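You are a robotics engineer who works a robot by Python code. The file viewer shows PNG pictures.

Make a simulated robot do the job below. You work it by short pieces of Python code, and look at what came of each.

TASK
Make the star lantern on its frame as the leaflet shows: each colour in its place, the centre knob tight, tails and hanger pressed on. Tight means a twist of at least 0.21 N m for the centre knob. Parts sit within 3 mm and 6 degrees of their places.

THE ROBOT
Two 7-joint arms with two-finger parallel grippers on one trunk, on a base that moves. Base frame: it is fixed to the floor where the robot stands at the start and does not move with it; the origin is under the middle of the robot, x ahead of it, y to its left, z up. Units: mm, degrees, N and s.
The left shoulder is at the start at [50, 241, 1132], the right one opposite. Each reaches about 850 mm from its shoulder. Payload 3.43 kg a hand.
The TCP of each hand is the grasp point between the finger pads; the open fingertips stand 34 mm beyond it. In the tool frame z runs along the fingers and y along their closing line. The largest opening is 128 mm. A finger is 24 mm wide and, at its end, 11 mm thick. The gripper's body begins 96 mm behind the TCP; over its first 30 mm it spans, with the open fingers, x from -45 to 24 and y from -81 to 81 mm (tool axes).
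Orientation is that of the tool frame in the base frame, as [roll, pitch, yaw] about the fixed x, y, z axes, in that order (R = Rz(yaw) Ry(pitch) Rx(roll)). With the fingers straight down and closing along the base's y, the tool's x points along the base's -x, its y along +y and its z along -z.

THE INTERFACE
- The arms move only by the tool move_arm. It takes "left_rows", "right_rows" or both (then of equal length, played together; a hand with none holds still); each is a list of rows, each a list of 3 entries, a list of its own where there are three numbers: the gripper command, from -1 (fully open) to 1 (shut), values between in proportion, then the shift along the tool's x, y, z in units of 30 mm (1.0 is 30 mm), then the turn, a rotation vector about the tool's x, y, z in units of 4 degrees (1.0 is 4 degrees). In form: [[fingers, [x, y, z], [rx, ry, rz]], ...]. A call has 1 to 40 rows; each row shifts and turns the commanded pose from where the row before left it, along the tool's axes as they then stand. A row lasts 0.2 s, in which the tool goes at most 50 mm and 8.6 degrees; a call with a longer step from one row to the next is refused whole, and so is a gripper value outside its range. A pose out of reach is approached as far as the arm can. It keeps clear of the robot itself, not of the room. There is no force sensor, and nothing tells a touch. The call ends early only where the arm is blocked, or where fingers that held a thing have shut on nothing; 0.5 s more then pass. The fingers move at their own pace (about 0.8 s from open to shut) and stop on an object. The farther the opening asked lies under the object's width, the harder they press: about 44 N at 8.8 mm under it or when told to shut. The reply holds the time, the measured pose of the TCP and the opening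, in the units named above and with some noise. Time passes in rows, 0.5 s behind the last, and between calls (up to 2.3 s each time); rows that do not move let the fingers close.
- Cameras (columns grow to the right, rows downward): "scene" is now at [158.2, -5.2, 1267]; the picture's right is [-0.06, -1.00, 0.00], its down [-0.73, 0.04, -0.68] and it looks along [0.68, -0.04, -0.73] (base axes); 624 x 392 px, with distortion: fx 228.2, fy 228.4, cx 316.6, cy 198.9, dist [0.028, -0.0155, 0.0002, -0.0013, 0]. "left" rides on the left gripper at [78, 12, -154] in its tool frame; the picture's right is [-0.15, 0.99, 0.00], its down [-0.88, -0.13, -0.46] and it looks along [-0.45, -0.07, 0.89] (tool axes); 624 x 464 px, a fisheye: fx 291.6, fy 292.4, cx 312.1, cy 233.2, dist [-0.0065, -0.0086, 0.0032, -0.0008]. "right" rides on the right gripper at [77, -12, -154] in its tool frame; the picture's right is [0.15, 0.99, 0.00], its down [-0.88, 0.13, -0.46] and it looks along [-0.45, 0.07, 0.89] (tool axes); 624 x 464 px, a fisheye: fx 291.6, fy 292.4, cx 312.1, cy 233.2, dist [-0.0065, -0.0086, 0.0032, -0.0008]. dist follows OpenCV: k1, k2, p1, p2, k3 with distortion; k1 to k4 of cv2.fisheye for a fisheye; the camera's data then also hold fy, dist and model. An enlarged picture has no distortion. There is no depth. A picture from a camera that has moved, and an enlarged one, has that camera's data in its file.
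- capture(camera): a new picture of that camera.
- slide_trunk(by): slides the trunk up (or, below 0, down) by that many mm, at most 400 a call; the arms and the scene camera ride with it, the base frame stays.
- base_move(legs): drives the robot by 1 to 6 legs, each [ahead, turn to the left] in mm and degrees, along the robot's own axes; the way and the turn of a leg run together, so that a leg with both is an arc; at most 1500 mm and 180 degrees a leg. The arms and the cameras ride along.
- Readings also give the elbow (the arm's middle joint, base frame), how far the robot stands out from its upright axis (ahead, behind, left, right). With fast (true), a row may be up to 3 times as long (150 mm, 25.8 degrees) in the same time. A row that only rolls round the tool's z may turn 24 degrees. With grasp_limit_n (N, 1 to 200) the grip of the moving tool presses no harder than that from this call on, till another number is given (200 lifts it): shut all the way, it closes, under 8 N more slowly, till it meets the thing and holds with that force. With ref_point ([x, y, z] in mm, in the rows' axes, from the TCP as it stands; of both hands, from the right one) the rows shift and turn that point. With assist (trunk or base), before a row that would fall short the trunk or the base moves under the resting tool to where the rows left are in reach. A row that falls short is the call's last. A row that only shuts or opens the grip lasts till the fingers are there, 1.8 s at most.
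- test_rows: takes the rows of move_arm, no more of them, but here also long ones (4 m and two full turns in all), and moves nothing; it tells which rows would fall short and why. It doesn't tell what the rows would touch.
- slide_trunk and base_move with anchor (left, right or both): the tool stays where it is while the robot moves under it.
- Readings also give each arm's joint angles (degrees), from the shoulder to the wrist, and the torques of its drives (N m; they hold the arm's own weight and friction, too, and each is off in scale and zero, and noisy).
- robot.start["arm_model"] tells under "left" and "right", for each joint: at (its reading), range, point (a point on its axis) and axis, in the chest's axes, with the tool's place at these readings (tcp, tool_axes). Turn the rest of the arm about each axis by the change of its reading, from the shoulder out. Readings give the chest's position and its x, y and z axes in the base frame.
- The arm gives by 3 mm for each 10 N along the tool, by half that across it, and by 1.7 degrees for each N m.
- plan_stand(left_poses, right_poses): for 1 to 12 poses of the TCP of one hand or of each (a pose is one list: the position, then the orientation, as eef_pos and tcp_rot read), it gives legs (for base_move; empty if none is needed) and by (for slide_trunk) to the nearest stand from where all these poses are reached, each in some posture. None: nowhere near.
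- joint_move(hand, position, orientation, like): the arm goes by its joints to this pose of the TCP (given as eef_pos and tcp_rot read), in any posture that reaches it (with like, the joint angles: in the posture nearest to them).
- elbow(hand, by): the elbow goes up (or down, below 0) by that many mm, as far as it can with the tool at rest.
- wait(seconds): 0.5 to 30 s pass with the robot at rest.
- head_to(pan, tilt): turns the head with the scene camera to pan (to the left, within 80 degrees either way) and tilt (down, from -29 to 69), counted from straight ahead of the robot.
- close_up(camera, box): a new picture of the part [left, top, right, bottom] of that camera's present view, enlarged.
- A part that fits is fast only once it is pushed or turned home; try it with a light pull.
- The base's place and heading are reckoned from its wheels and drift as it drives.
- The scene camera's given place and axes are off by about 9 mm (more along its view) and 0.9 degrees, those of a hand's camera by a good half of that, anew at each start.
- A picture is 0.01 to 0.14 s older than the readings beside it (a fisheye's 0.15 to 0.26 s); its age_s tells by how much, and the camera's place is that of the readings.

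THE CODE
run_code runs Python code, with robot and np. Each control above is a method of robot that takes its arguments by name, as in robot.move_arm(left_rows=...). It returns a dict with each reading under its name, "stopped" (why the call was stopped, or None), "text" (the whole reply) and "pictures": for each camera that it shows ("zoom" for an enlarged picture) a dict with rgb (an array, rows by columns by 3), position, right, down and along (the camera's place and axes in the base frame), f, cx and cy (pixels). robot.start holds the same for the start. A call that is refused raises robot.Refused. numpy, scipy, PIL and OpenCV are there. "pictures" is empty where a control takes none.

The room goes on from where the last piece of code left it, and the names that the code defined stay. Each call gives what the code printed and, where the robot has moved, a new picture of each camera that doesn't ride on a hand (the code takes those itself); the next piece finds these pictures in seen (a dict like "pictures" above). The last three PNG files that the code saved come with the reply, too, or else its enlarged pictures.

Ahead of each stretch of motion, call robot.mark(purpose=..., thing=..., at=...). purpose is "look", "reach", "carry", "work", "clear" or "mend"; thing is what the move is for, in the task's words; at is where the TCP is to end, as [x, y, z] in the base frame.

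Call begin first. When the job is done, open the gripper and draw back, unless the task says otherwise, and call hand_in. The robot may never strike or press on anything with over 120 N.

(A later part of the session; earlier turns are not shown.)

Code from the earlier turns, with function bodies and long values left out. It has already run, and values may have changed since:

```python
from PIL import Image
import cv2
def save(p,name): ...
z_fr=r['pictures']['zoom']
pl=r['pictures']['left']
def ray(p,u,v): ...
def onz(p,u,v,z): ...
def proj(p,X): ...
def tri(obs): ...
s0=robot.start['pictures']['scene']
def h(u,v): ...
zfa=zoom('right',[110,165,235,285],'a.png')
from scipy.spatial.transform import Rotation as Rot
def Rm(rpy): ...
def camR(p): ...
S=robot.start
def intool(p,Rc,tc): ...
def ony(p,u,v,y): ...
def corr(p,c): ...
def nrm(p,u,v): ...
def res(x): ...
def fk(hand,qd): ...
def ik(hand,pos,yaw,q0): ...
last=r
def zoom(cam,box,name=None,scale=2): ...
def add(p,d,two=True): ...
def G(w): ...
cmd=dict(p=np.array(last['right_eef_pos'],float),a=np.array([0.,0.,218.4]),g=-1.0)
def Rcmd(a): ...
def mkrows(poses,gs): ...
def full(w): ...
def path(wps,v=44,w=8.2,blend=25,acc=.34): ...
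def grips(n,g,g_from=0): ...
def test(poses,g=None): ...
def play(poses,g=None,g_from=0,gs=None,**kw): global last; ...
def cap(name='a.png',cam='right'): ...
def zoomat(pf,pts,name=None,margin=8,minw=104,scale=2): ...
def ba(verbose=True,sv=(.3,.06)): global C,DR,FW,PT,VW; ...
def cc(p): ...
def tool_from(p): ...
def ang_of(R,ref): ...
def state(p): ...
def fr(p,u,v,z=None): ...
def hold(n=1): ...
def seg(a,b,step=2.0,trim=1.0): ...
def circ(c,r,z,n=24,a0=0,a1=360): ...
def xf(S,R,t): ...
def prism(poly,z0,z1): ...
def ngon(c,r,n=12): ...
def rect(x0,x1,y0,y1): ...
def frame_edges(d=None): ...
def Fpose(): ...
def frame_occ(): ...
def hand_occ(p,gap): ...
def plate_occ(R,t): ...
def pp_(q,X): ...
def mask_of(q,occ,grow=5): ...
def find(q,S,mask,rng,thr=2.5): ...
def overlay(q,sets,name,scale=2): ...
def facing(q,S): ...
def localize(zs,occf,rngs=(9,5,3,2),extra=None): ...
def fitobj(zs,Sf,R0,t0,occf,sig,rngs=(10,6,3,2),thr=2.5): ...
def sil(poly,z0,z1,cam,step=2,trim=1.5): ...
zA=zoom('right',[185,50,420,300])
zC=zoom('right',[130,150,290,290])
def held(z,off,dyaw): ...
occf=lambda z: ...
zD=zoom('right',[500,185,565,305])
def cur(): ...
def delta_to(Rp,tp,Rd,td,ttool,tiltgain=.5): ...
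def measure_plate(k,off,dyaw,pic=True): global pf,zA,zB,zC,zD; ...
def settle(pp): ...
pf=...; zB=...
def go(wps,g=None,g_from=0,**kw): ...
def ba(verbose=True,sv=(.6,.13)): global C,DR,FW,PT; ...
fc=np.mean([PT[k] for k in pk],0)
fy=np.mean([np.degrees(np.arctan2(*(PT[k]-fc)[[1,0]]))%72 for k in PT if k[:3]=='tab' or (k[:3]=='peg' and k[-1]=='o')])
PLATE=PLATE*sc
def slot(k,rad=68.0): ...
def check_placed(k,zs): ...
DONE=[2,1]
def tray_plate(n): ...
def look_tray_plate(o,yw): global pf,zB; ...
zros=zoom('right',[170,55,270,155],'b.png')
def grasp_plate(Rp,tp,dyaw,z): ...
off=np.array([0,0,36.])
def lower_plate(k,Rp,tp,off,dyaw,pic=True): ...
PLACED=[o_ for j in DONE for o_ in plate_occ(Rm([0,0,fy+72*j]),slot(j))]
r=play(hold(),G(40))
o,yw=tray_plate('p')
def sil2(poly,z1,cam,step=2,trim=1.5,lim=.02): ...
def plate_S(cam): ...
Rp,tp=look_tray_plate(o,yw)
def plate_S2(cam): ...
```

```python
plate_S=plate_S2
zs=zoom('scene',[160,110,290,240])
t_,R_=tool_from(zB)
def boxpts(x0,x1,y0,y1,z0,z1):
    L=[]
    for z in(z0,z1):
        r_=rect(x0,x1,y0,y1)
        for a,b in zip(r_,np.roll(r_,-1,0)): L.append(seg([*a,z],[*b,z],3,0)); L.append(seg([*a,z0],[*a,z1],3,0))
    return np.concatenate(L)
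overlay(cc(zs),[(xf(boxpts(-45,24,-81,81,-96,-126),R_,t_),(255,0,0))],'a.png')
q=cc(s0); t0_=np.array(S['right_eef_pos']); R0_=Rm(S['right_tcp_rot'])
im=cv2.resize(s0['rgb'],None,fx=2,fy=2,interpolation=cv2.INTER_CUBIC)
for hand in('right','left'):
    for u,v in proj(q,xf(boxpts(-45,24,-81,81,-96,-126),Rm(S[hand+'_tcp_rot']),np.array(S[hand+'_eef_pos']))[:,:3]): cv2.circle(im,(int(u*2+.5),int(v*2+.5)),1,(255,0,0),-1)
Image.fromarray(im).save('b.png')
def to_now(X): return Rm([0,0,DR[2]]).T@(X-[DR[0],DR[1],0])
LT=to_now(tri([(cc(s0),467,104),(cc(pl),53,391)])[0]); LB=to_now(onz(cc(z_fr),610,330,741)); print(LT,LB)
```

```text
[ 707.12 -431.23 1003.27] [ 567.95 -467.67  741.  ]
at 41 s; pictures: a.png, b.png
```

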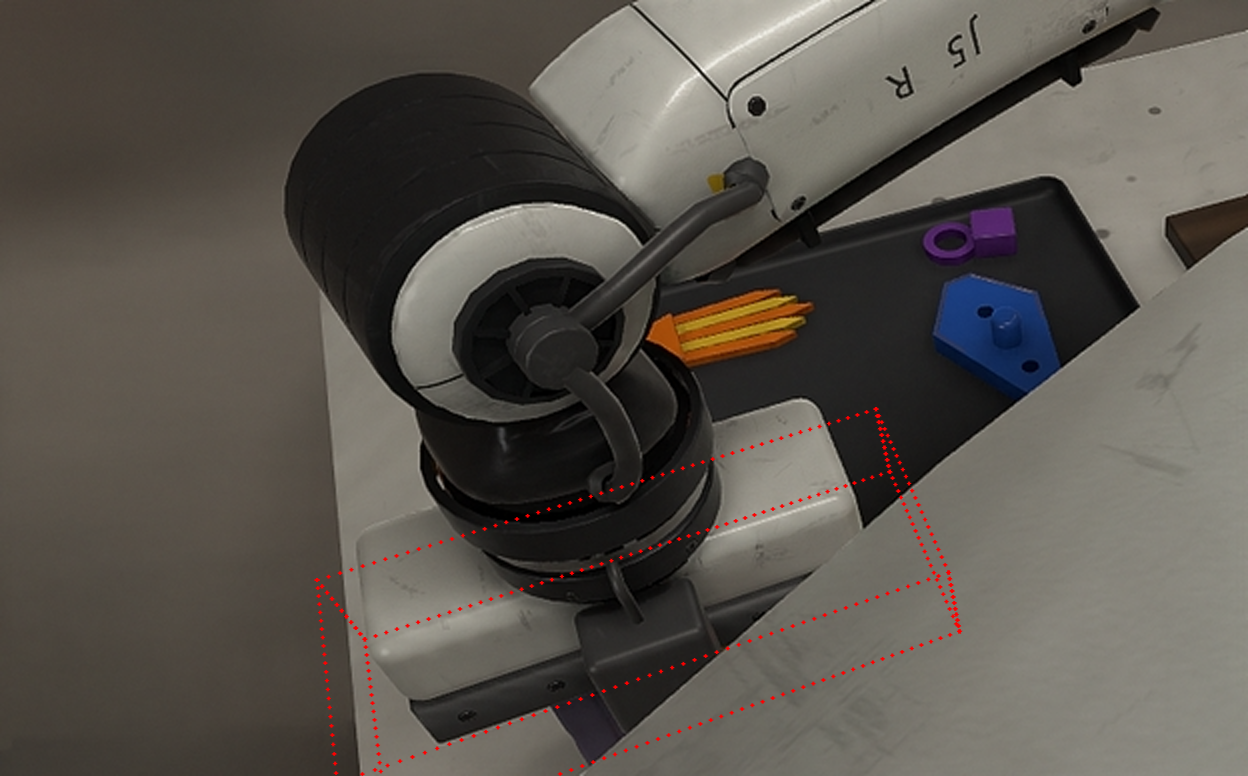

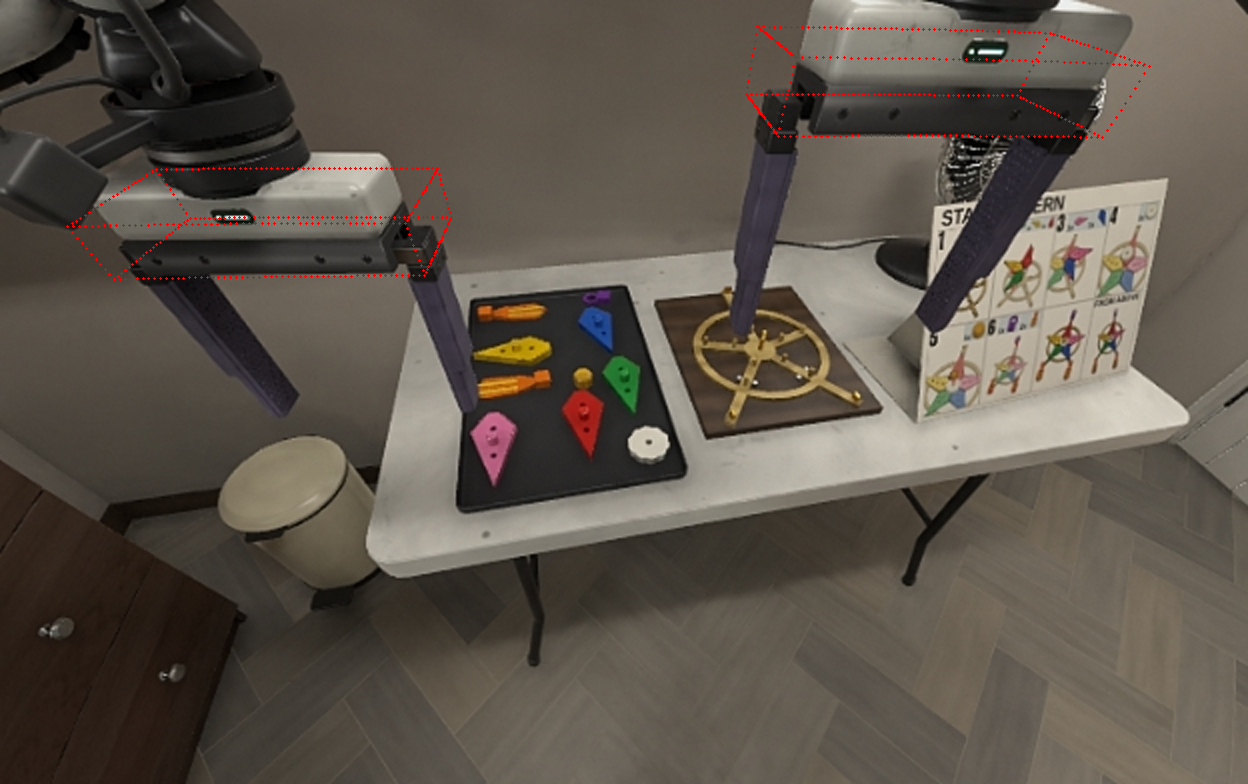

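```python
def measure_plate(k,off,dyaw,pic=True,seated=False):
    global pf,zA,zB,zC,zD
    pf=cap(None); gap=last['right_finger_gap']
    zA=zoom('right',[185,30,425,300]); zB=zoom('right',[265,100,355,290]); zC=zoom('right',[130,90,290,290]); zD=zoom('right',[340,90,490,300])
    key=tuple(zA['position']); VW.setdefault(key,np.array([-1.,0,0,0,0,0]))
    occf=lambda z: hand_occ(z,gap)+frame_occ()+PLACED+plate_occ(*held(z,off,dyaw))
    localize([zA],occf,rngs=(14,10,7)); localize([zA,zB,zC,zD],occf)
    Rp,tp=fitobj([zB],(lambda c:sil2(PLATE,0,c,1)) if seated else plate_S,*held(zB,off,dyaw),lambda z:hand_occ(z,gap),[2,1,1,.5,1,3],rngs=(14,10,6,3,2))
    eu=Rot.from_matrix(Rp).as_euler('xyz',degrees=True)
    print('plate minus slot',tp-slot(k),'tilt',eu[:2],'yaw',round((eu[2]-fy-72*k+180)%360-180,2))
    SF=xf(frame_edges(),*Fpose())
    overlay(cc(zA),[(SF,(255,0,0)),(xf(plate_S(Rp.T@(cc(zA)['position']-tp)),Rp,tp),(255,255,255))],'a.png',2 if pic else 1)
    return Rp,tp
if grasp_plate(Rp,tp,180,zB):
    t=slot(4)+[0,0,36]; yw=fy+288-180
    robot.mark(purpose='carry',thing='pink star point',at=t.tolist())
    go([[*cmd['p'][:2],868,cmd['a'][2]],[*t[:2],868,yw],[*t[:2],t[2]+21,yw]],v=42,blend=22)
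    Rp,tp=measure_plate(4,off,180)
```

```text
tool [550.4  155.83 818.33  -0.01   0.02   8.66] minus cmd [ 1.85 -0.3  -1.67 -0.01  0.02 -0.11]
down [ -2.36  -2.06 -26.75   0.     0.    -0.02]
t 42.0 stopped None pos [547.0, 155.3, 791.1] [-179.9, -0.1, 8.8] gap 40.1 err [ 0.81  1.23 -2.15] [ 0.11 -0.08  0.05]
  q [80.0, 45.1, -99.2, 119.4, -104.5, 79.4, 105.9] tau [10.03, 1.1, 7.51, 1.35, -0.05, 0.03, 0.0] elbow [649.8, -121.8, 1087.4] chest [155.0, 55.6, 1131.4]
t 42.8 stopped None pos [546.9, 155.1, 791.1] [-179.9, -0.1, 8.8] gap 14.2 err [ 0.71  1.03 -2.15] [ 0.11 -0.08  0.05]
  q [80.0, 45.1, -99.2, 119.4, -104.5, 79.4, 106.0] tau [10.39, 0.24, 7.93, 1.23, 0.0, 0.11, 0.03] elbow [649.8, -121.8, 1087.4] chest [155.0, 55.6, 1131.4]
t 47.0 stopped None pos [747.4, -323.3, 829.0] [180.0, -0.2, 115.6] gap 14.2 err [-0.15 -1.02 -2.15] [ 0.18  0.09 -0.22]
  q [87.5, 110.1, -100.3, 88.6, -88.6, 77.4, -98.7] tau [0.68, 0.96, 8.1, -0.56, 0.08, 0.03, 0.02] elbow [461.9, -388.3, 1127.7] chest [155.2, 55.4, 1130.7]
view corr [-0.12 -0.81  1.29  0.12 -0.03 -0.16] n 184 mad px 0.32
view corr [-0.16 -0.99  1.2   0.08 -0.02 -0.16] n 468 mad px 0.27
obj corr [-1.03  1.57 -0.31 -0.04  0.06  0.23] n 114 mad px 0.2
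plate minus slot [-1.39  0.72 18.56] tilt [-0.29  0.07] yaw -0.0
at 47 s; pictures: scene, a.png
```

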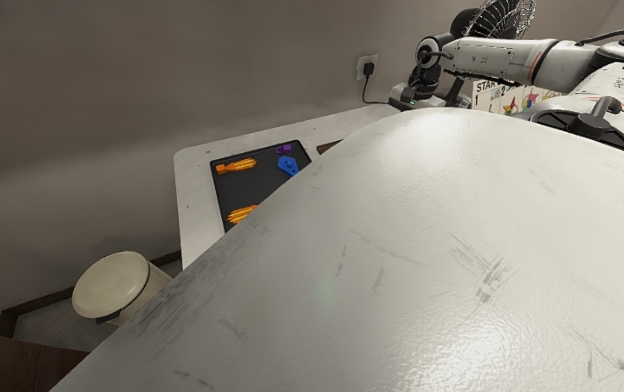

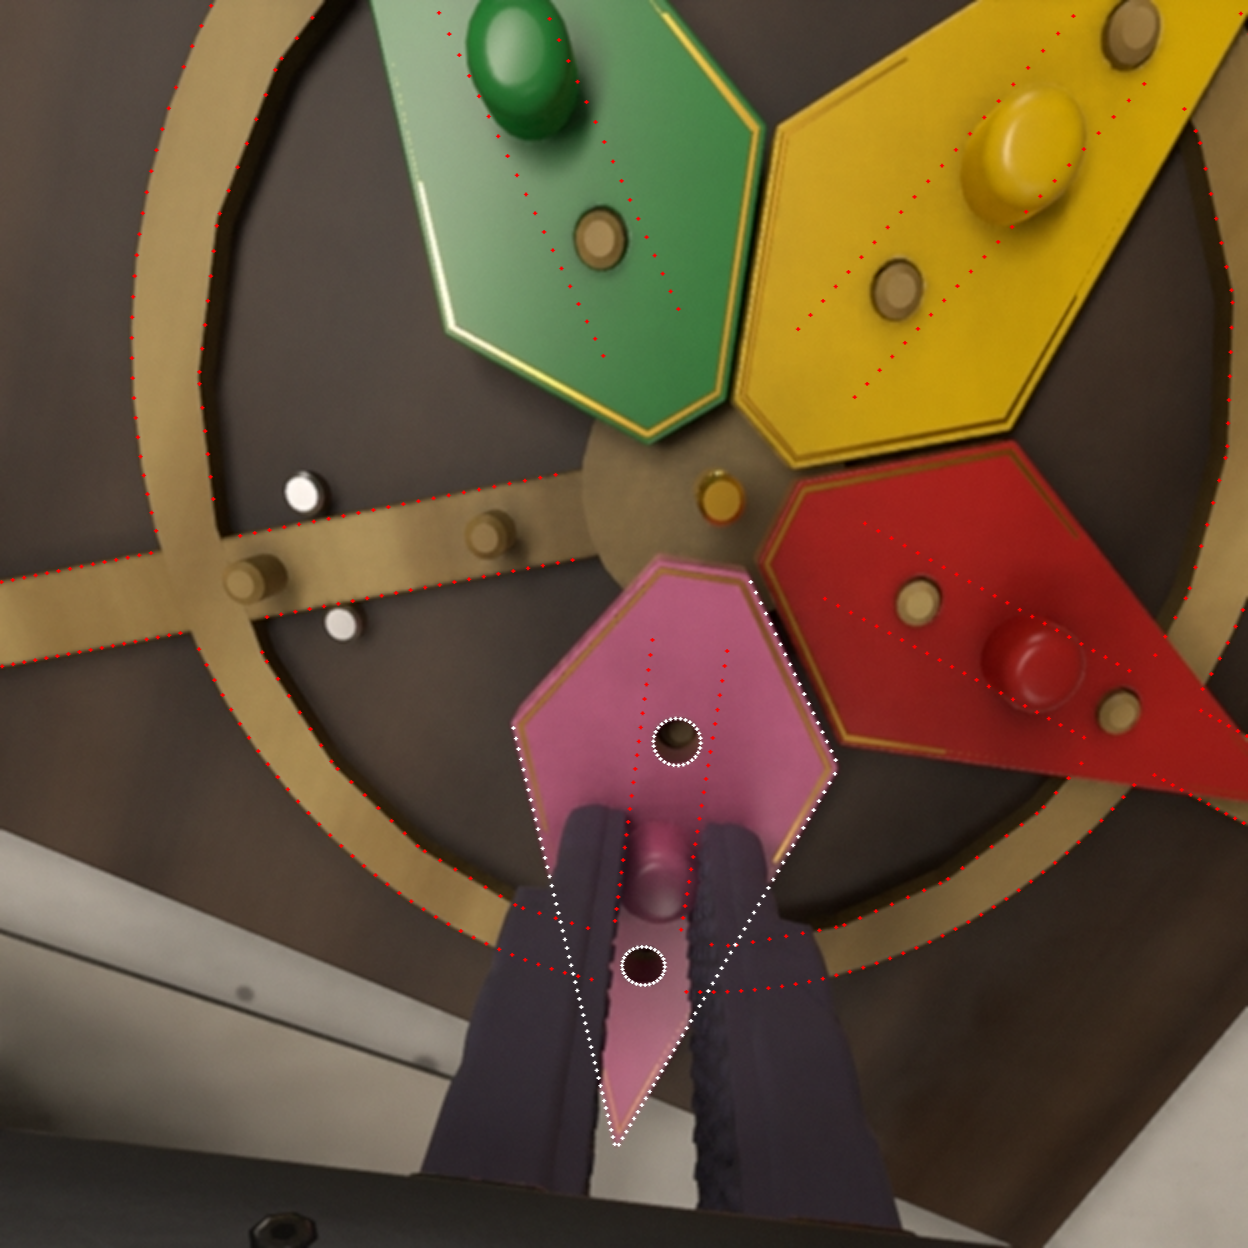

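```python
for k in (0,1,2): check_placed(k,[zA,zC,zD])
print('post',[onz(cc(zA),*h(720,497),z)-fc for z in (798.7,)])
zpost=zoom('right',[290,85,360,155],'b.png',1)
def inhand(z,Rp,tp):
    t,R=tool_from(z); return R.T@(tp-t)
off=inhand(zB,Rp,tp); print(off)
def lower_plate(k,Rp,tp,off,dyaw,pic=False):
    d=delta_to(Rp,tp,Rm([0,0,fy+72*k]),slot(k)+[0,0,-1.2],tool_from(zB)[0],.3); print('lower',d)
    a=d.copy(); a[2]=min(-1,17.5-(tp[2]-slot(k)[2])); c=cur()
    play(np.array([c+a,c+a+.25*(d-a),c+a+.6*(d-a),c+a+.9*(d-a),c+d]))
    return measure_plate(k,off,dyaw,pic,True)
Rp,tp=lower_plate(4,Rp,tp,off,180)
```

```text
obj corr [-3.56  0.08  5.69  0.5   0.54 -0.  ] n 212 mad px 0.28
placed 0 [-3.56  0.08  5.69] [ 0.57  0.47 -0.  ]
obj corr [-0.11  0.28  0.45 -0.02  0.01 -0.32] n 60 mad px 0.02
placed 1 [-0.11  0.28  0.45] [ 0.01  0.02 -0.32]
obj corr [ 0.15  0.13 -3.96  0.09  0.12  0.72] n 44 mad px 0.35
placed 2 [ 0.15  0.13 -3.96] [-0.02 -0.15  0.72]
post [array([-0.26,  0.38, 21.2 ])]
[ 1.86 -0.25 36.31]
lower [  1.34  -0.74 -19.76   0.02  -0.09   0.  ]
t 48.3 stopped None pos [749.0, -323.9, 810.4] [179.9, -0.2, 115.5] gap 14.2 err [ 0.11 -0.88 -0.99] [ 0.2   0.08 -0.32]
  q [86.6, 108.8, -103.3, 87.3, -87.9, 73.6, -99.0] tau [0.3, -0.26, 8.45, -0.33, 0.11, -0.04, -0.02] elbow [465.2, -391.2, 1132.3] chest [155.0, 55.4, 1130.7]
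view corr [-0.04 -0.12 -1.15  0.18 -0.1  -0.02] n 158 mad px 0.37
view corr [-0.07 -0.6  -1.31  0.08 -0.08 -0.05] n 422 mad px 0.29
obj corr [ 0.06 -0.09 -0.05 -0.08  0.15  0.21] n 114 mad px 0.03
plate minus slot [0.34 0.52 1.15] tilt [-0.25  0.07] yaw -0.19
at 48 s; pictures: scene, b.png, a.png
```

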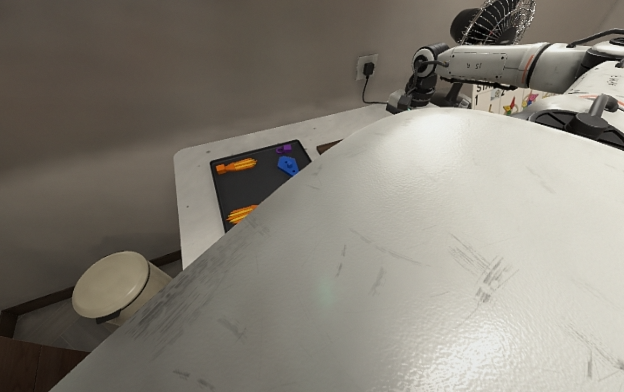

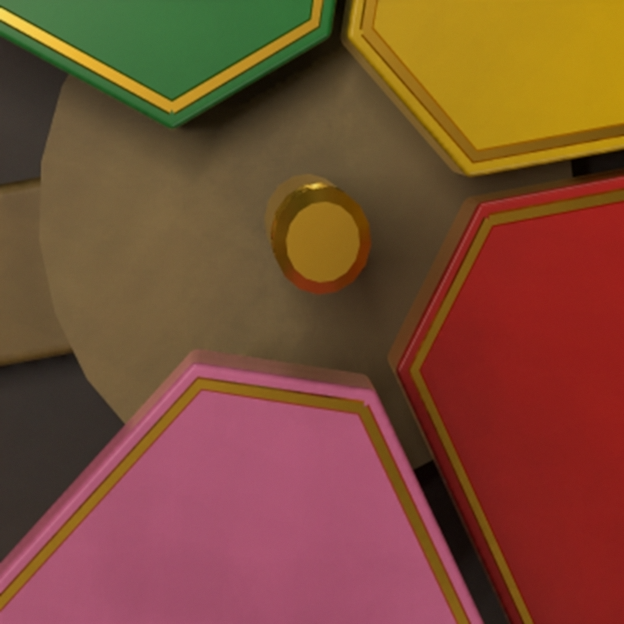

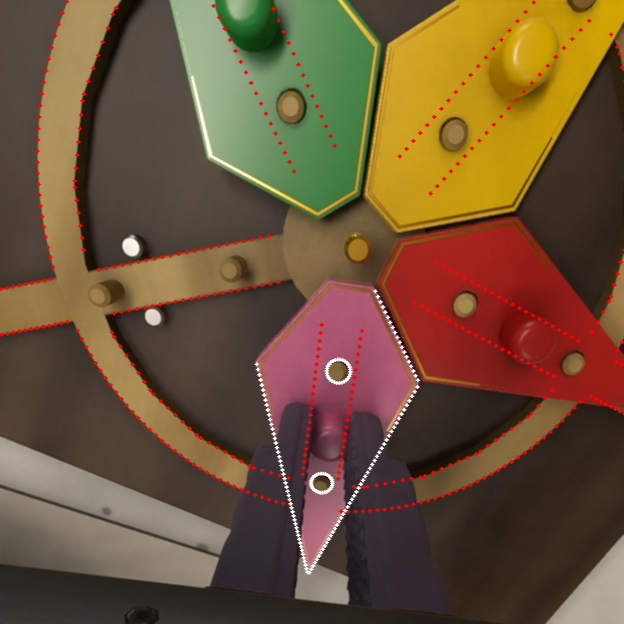

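```python
DONE.append(4); PLACED=[o_ for j in DONE for o_ in plate_occ(Rm([0,0,fy+72*j]),slot(j))]
def nominal(ks): return np.concatenate([xf(sil2(PLATE,0,np.array([0,0,1e4]),3,0,9),Rm([0,0,fy+72*j]),slot(j)) for j in ks])
overlay(cc(zA),[(nominal(DONE),(255,255,255))],'c.png')
robot.mark(purpose='clear',thing='pink star point',at=[*cmd['p'][:2],860])
r=play(hold(),G(40))
o,yw=tray_plate('b'); print(o,yw)
if r['right_finger_gap']>30:
    robot.mark(purpose='reach',thing='blue star point',at=[*o[:2],792])
    go([[*cmd['p'][:2],865,cmd['a'][2]],[*o[:2],860,yw-180],[*o[:2],820,yw-180]])
    Rp,tp=look_tray_plate(o,yw)
```

```text
t 49.0 stopped None pos [749.8, -323.8, 809.5] [180.0, -0.2, 115.6] gap 40.2 err [ 0.91 -0.78 -1.89] [ 0.16  0.17 -0.22]
  q [86.6, 108.7, -103.4, 87.2, -87.8, 73.4, -99.0] tau [0.09, 1.23, 8.1, -0.32, -0.02, 0.05, 0.02] elbow [466.0, -385.7, 1133.0] chest [155.2, 55.4, 1130.6]
[801.16   8.28 755.28] 197.48145841092452
t 52.7 stopped None pos [801.7, 10.3, 817.8] [-180.0, 0.3, 17.7] gap 40.2 err [ 0.54  2.02 -2.2 ] [-0.09  0.29  0.22]
  q [84.8, 65.8, -97.0, 84.6, -90.8, 78.3, 39.9] tau [10.37, 1.47, 8.17, -0.02, -0.05, -0.03, 0.0] elbow [626.9, -227.3, 1113.6] chest [154.7, 56.2, 1131.1]
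obj corr [-1.41 -1.89 -2.54  0.   -0.   -0.11] n 151 mad px 0.28
[799.75   6.38 752.74] [  -0.      0.01 -162.63]
at 53 s; pictures: scene, c.png, a.png, b.png
```

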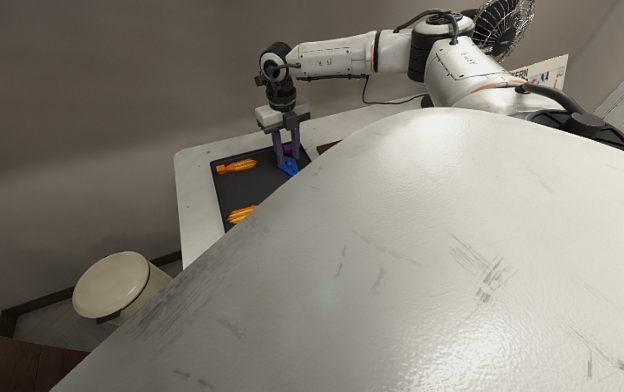

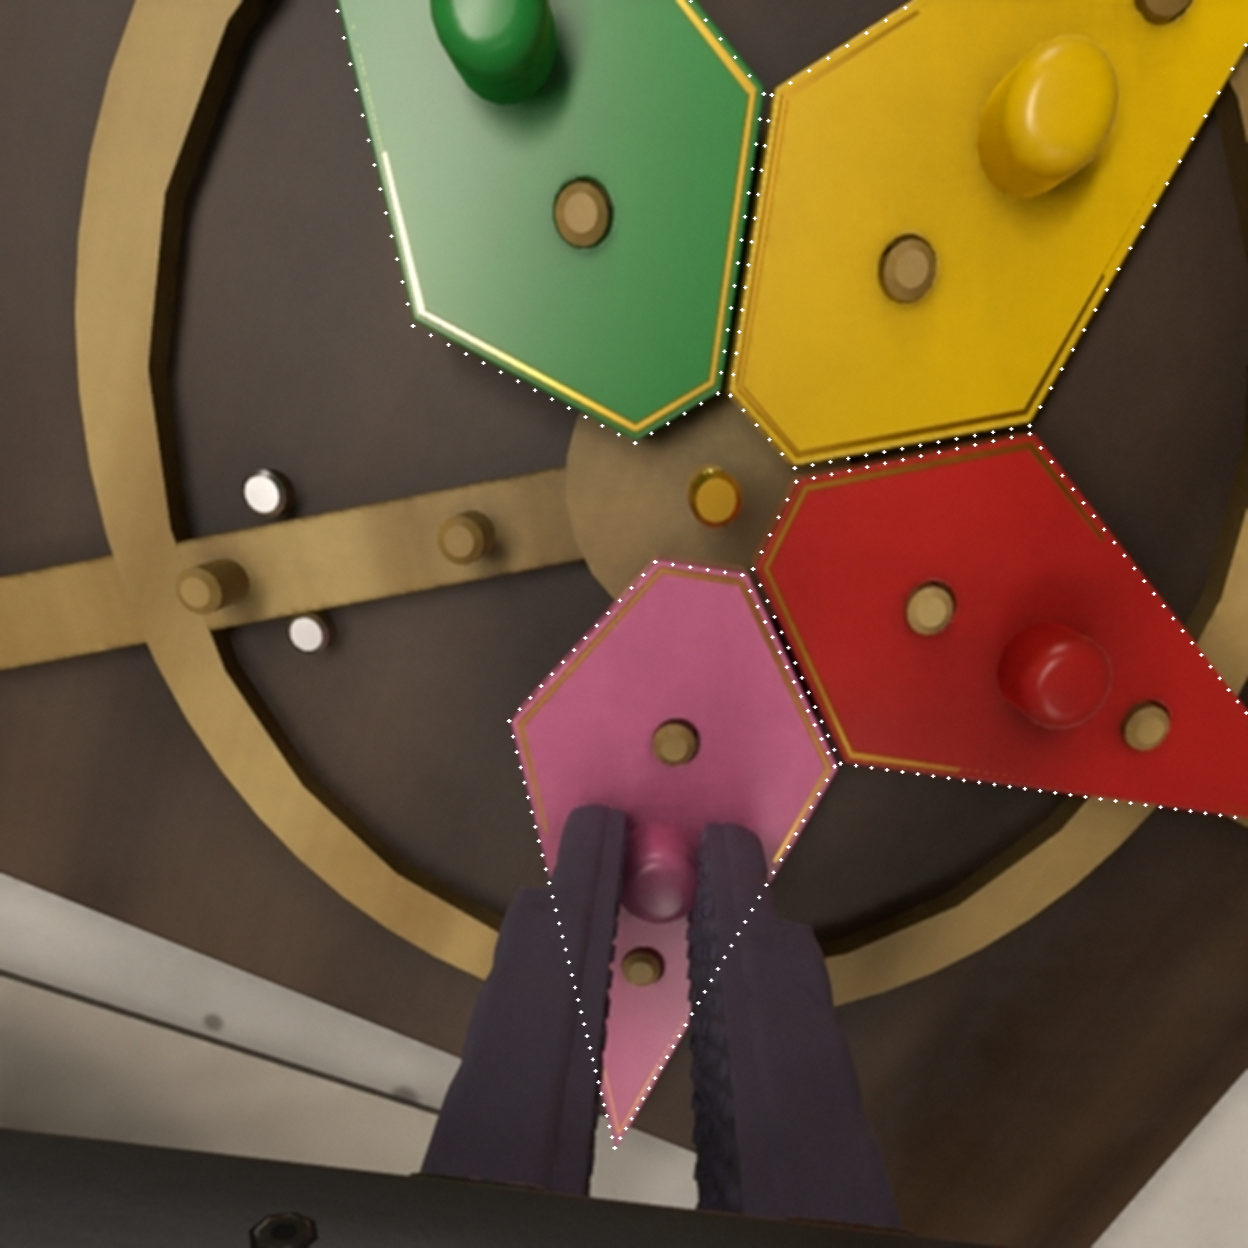

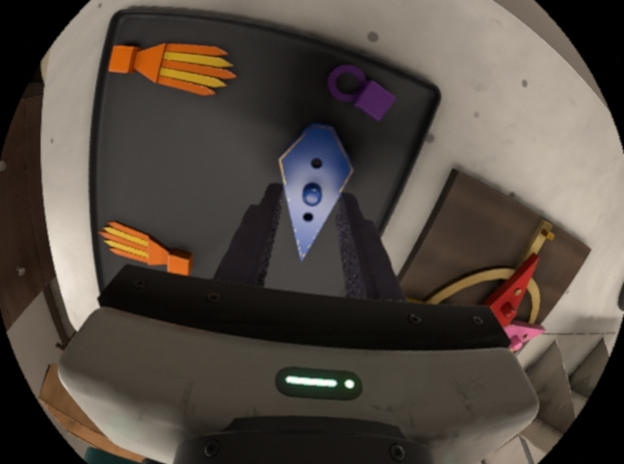

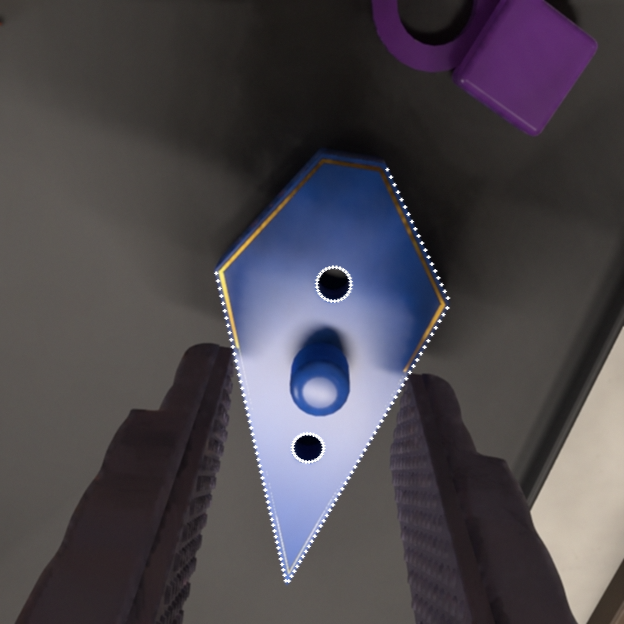

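```python
def plate_S3(cam):
    s=sil2(PLATE,0,cam,1.5); return np.concatenate([s[s[:,0]>0],circ([24,0],4.5,0,40),circ([-24,0],4.5,0,40)])
Rp,tp=fitobj([zB],plate_S3,Rm([0,0,yw]),o,lambda z:hand_occ(z,40),[3,3,1,.15,.15,3],rngs=(16,10,6,3,2)); print(tp)
print(fitobj([zB],lambda c:np.r_[circ([24,0],4.5,0,40),circ([-24,0],4.5,0,40)],Rp,tp,lambda z:hand_occ(z,40),[3,3,1,.15,.15,3],rngs=(6,3,2))[1])
zhang=zoom('right',[320,55,402,128],'a.png'); zt2b=zoom('right',[112,32,242,102],'b.png')
```

```text
obj corr [-1.54 -1.89 -2.73  0.01 -0.01 -0.01] n 170 mad px 0.24
[799.62   6.39 752.55]
obj corr [ 0.26  0.13  1.03 -0.    0.    0.01] n 80 mad px 0.23
[799.88   6.52 753.58]
at 53 s; pictures: a.png, b.png
```

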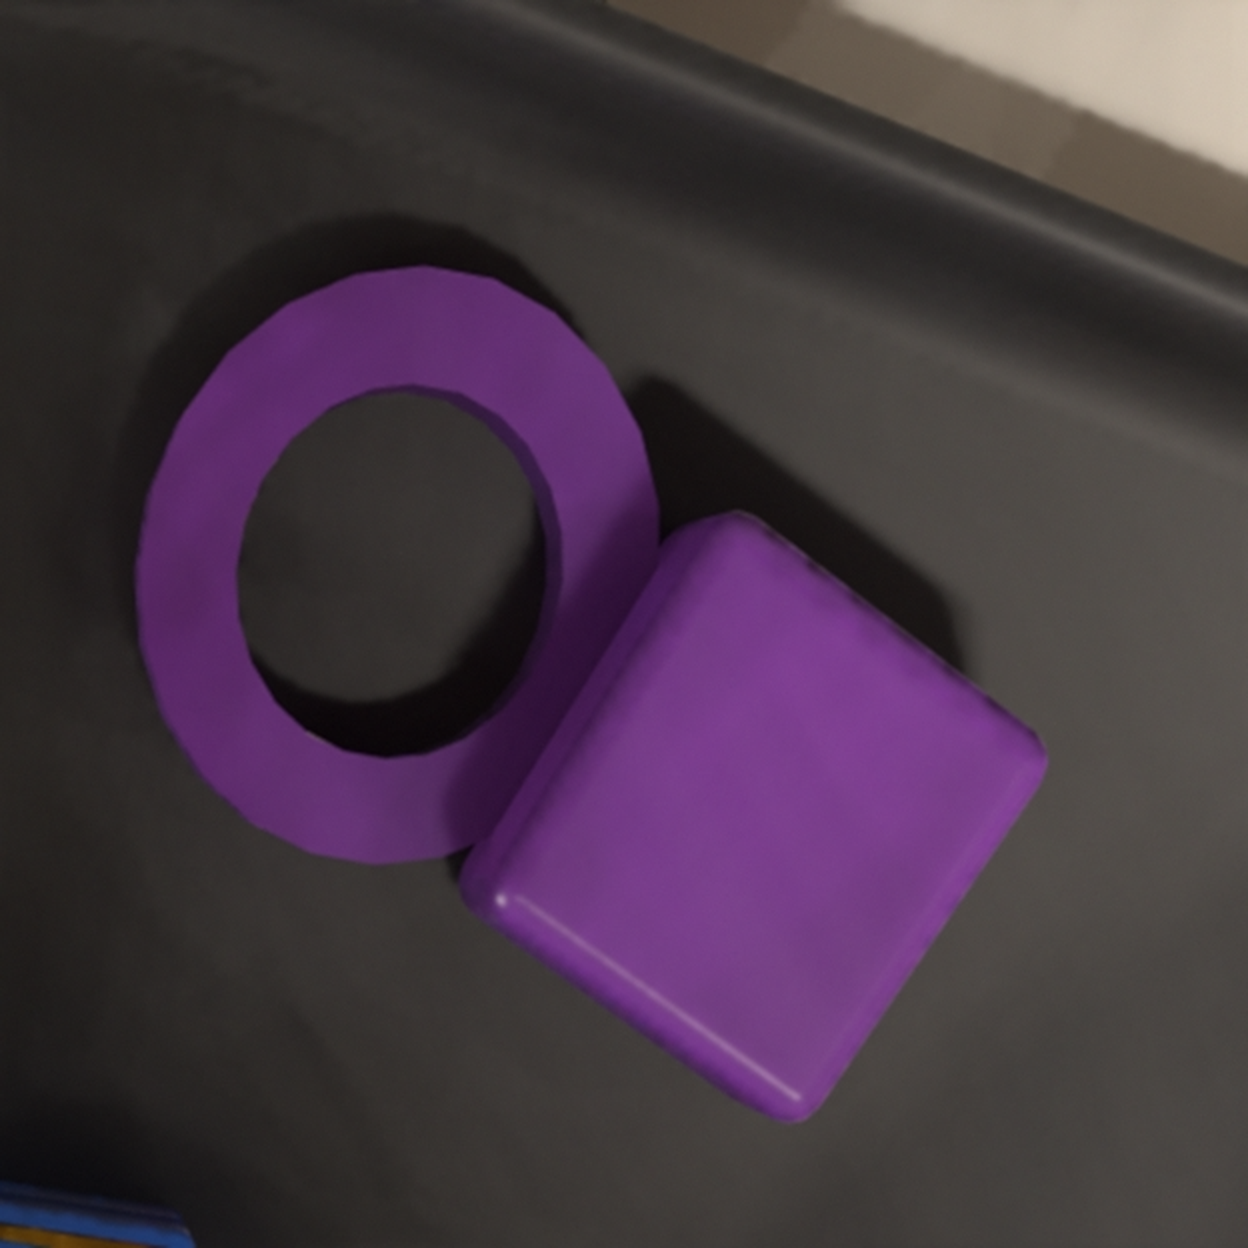

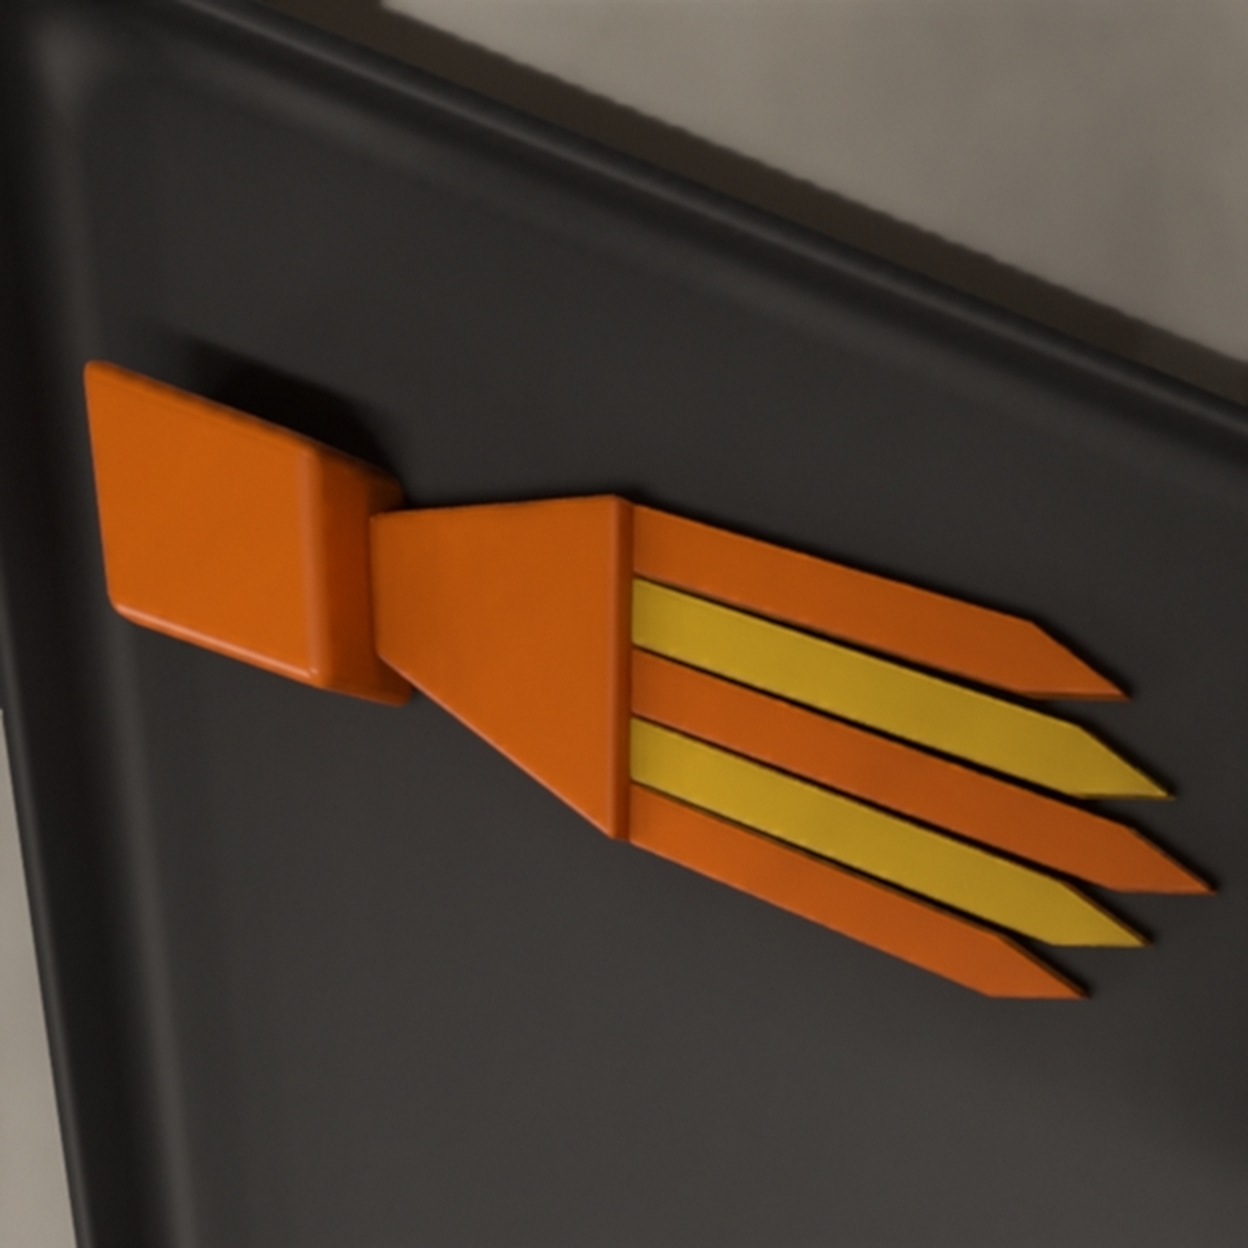

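```python
zb_view=zB; tp=np.array([800.1,6.6,753.9]); off=np.array([0,0,36.])
if grasp_plate(Rp,tp,180,zB):
    t=slot(3)+[0,0,36]; yw=fy+216-180
    robot.mark(purpose='carry',thing='blue star point',at=t.tolist())
    go([[*cmd['p'][:2],872,cmd['a'][2]],[*t[:2],876,yw],[*t[:2],t[2]+23,yw]],v=40,blend=20)
    Rp,tp=measure_plate(3,off,180)
```

```text
tool [801.27   8.31 818.56  -0.06   0.42  17.48] minus cmd [ 0.11  0.03 -1.44 -0.06  0.42 -0.  ]
down [ -1.17  -1.71 -28.46   0.     0.    -0.01]
t 53.7 stopped None pos [799.4, 7.5, 791.2] [-180.0, 0.3, 17.8] gap 40.2 err [-0.59  0.93 -0.34] [-0.09  0.29  0.32]
  q [81.6, 65.4, -97.7, 83.7, -91.7, 74.6, 39.7] tau [10.32, 1.01, 8.34, -0.48, -0.01, -0.03, -0.02] elbow [628.9, -227.1, 1107.5] chest [154.7, 56.2, 1131.1]
t 54.5 stopped None pos [799.6, 7.4, 791.2] [-180.0, 0.3, 17.8] gap 14.2 err [-0.39  0.83 -0.34] [-0.09  0.29  0.32]
  q [81.6, 65.3, -97.7, 83.7, -91.6, 74.6, 39.6] tau [10.73, 1.51, 8.17, -0.02, -0.03, 0.0, 0.07] elbow [628.9, -227.1, 1107.5] chest [154.7, 56.2, 1131.1]
t 57.6 stopped None pos [667.8, -308.9, 833.7] [-179.8, 0.0, 43.8] gap 14.2 err [-1.07 -0.75  0.55] [ 0.14  0.14 -0.02]
  q [90.8, 123.8, -101.8, 108.7, -94.0, 79.7, -20.0] tau [-2.8, -0.34, 8.42, 0.24, 0.03, -0.05, -0.01] elbow [387.3, -409.2, 1125.4] chest [154.7, 56.1, 1130.7]
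view corr [-0.38  0.47 -1.74 -0.03 -0.22 -0.04] n 159 mad px 0.34
view corr [-0.84  0.25 -1.84 -0.07 -0.14  0.  ] n 374 mad px 0.29
obj corr [-0.87 -0.89 -4.99 -1.78  2.93 -0.02] n 113 mad px 0.4
plate minus slot [-2.66 -1.16 19.58] tilt [-0.95 -3.51] yaw -0.14
at 58 s; pictures: scene, a.png
```

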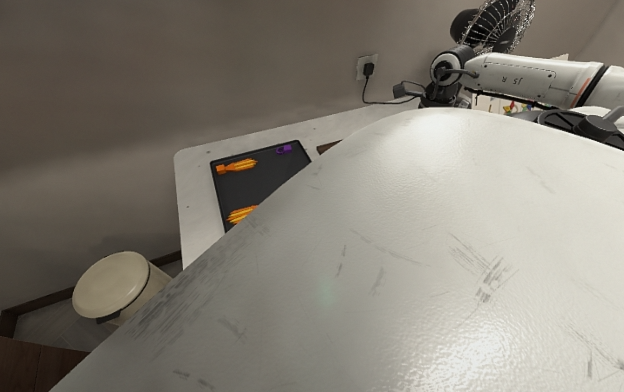

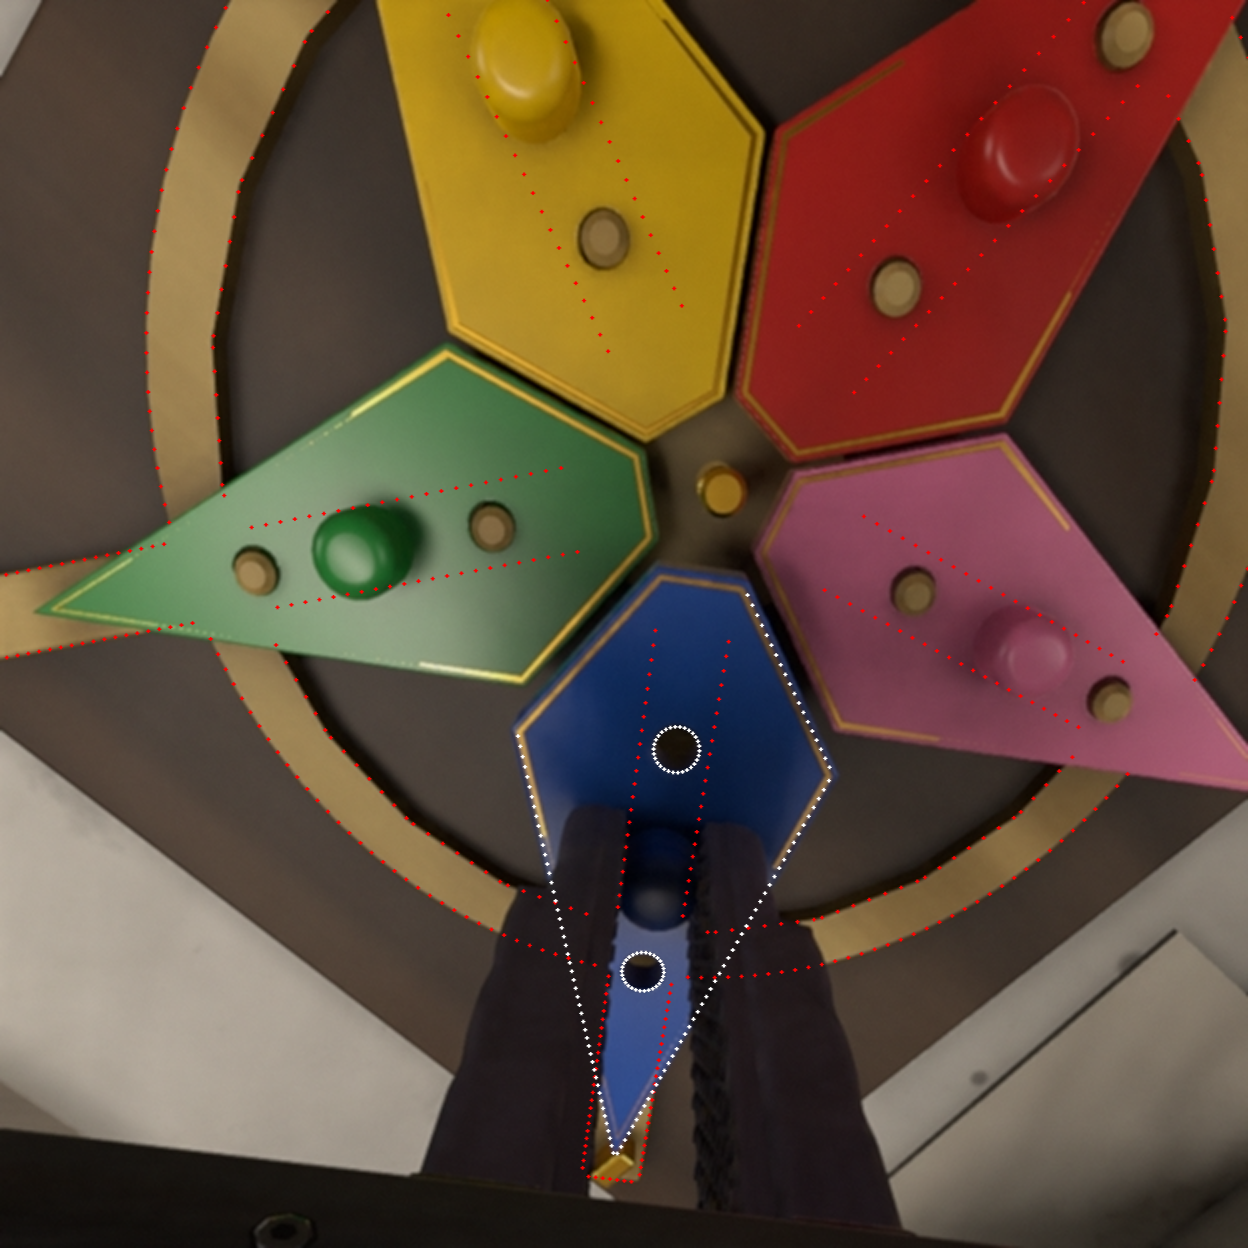

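```python
holes=lambda c:np.r_[circ([24,0],4.5,0,40),circ([-24,0],4.5,0,40)]
Rp,tp=fitobj([zB],holes,*held(zB,off,180),lambda z:[],[2,1,1,.2,.3,3],rngs=(10,6,3,2),thr=1.5); print(tp-slot(3),Rot.from_matrix(Rp).as_euler('xyz',degrees=True)-[0,0,fy-144],inhand(zB,Rp,tp))
R2,t2=fitobj([zB],plate_S,Rp,tp,lambda z:hand_occ(z,14.2),[2,1,1,.2,.3,3],rngs=(1.5,1.5),thr=1.5); print(t2-slot(3),Rot.from_matrix(R2).as_euler('xyz',degrees=True)-[0,0,fy-144],inhand(zB,R2,t2))
overlay(cc(zB),[(xf(np.r_[sil2(PLATE,0,np.array([0,0,1e4]),3,0,9),holes(0)],Rp,tp),(255,255,255))],'a.png')
```

```text
obj corr [ 0.3   0.56  0.13 -0.01  0.01  0.12] n 80 mad px 0.21
[-1.49  0.28 24.7 ] [-0.22 -0.18 -0.02] [ 0.6  -0.19 35.87]
obj corr [ 0.09 -0.03  0.09 -0.03 -0.   -0.08] n 106 mad px 0.23
[-1.4   0.25 24.79] [-0.19 -0.2  -0.1 ] [ 0.64 -0.11 35.78]
at 58 s; pictures: a.png
```

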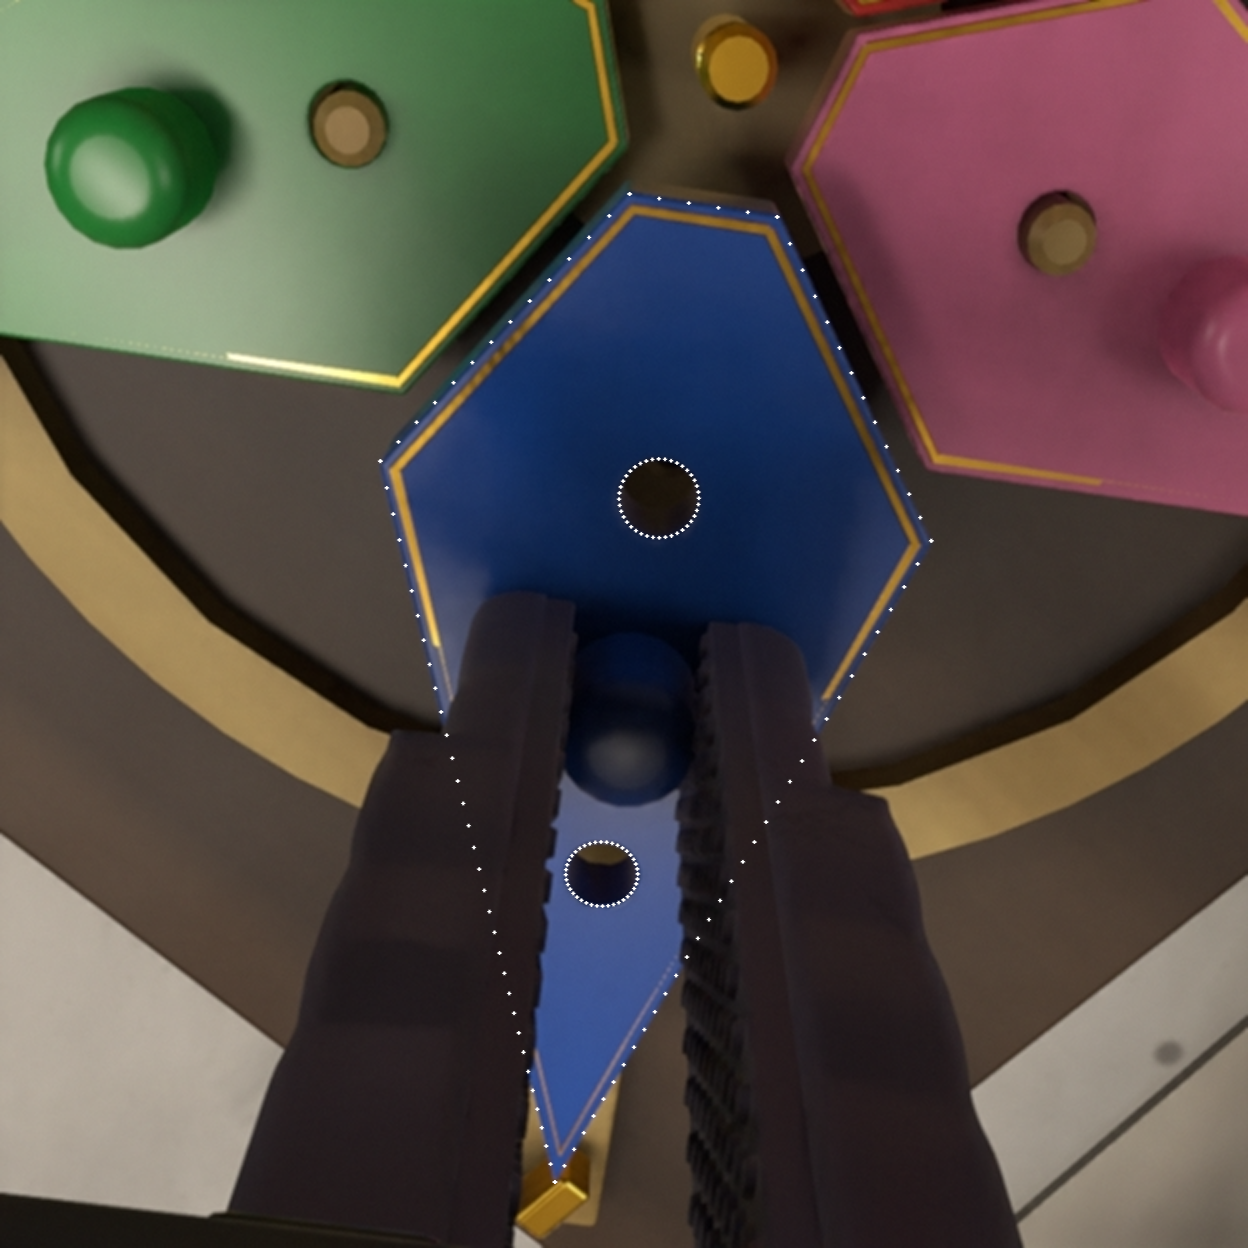

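```python
off=inhand(zB,Rp,tp)
Rp,tp=lower_plate(3,Rp,tp,off,180)
overlay(cc(zA),[(nominal([0,1,2,3,4]),(255,255,255))],'a.png')
q=cc(zros); zr=754.5; c_=onz(q,*h(687,721),zr); print('rosette',c_,PT['ros'])
N_=np.array([onz(q,*h(*w),zr)-c_ for w in [(592,348),(801,396),(959,568),(1009,784),(937,968),(776,1055),(588,1017),(431,870),(361,656),(420,455)]])
print('notch r',np.hypot(N_[:,0],N_[:,1]),'ang',np.degrees(np.arctan2(N_[:,1],N_[:,0]))%36,N_.mean(0))
print('outer',[round(float(np.linalg.norm(onz(q,*h(*w),zr)-c_)),2) for w in [(690,314),(480,352),(345,530),(360,775),(680,1080),(880,1051)]],'hole',[round(float(np.linalg.norm(onz(q,*h(*w),zr)-c_)),2) for w in [(630,715),(744,728)]])
Image.fromarray(zfa['rgb'][230:400,50:290]).rotate(180).resize((1200,850),Image.LANCZOS).save('b.png')
import os; print(sorted(os.listdir('.'))[:16])
```

```text
lower [  1.44  -0.27 -25.9   -0.01  -0.08   0.02]
t 58.8 stopped None pos [668.3, -308.2, 809.8] [179.9, 0.2, 43.8] gap 14.2 err [-2.01  0.22  2.55] [-0.2   0.16 -0.04]
  q [90.2, 122.2, -106.2, 107.3, -95.1, 74.9, -19.4] tau [-2.26, -1.46, 7.08, 0.69, 0.52, -0.68, 0.01] elbow [396.1, -407.6, 1124.0] chest [153.6, 55.9, 1129.9]
view corr [-0.2   0.31 -1.67 -0.   -0.21 -0.02] n 130 mad px 0.37
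view corr [-0.39  0.19 -1.69 -0.02 -0.17 -0.01] n 326 mad px 0.28
obj corr [ 2.21  1.02 -1.3  -0.15  5.35 -0.68] n 115 mad px 0.23
plate minus slot [ 2.13  1.4  -1.27] tilt [-3.65 -4.27] yaw -0.73
rosette [535.79 -58.72 754.5 ] [537.68 -58.97 755.17]
notch r [26.42 26.37 26.4  26.72 26.7  26.67 26.45 26.37 26.49 26.27] ang [22.64 22.84 22.96 23.72 23.82 23.38 23.64 23.65 23.53 23.54] [0.05 0.16 0.  ]
outer [28.91, 28.57, 28.82, 28.45, 29.06, 29.01] hole [4.69, 4.69]
['.link', '.mark', '.new', '.shown', 'a.png', 'b.png', 'c.png', 'now.json', 'pics', 'printed.txt']
at 59 s; pictures: scene, a.png, b.png
```

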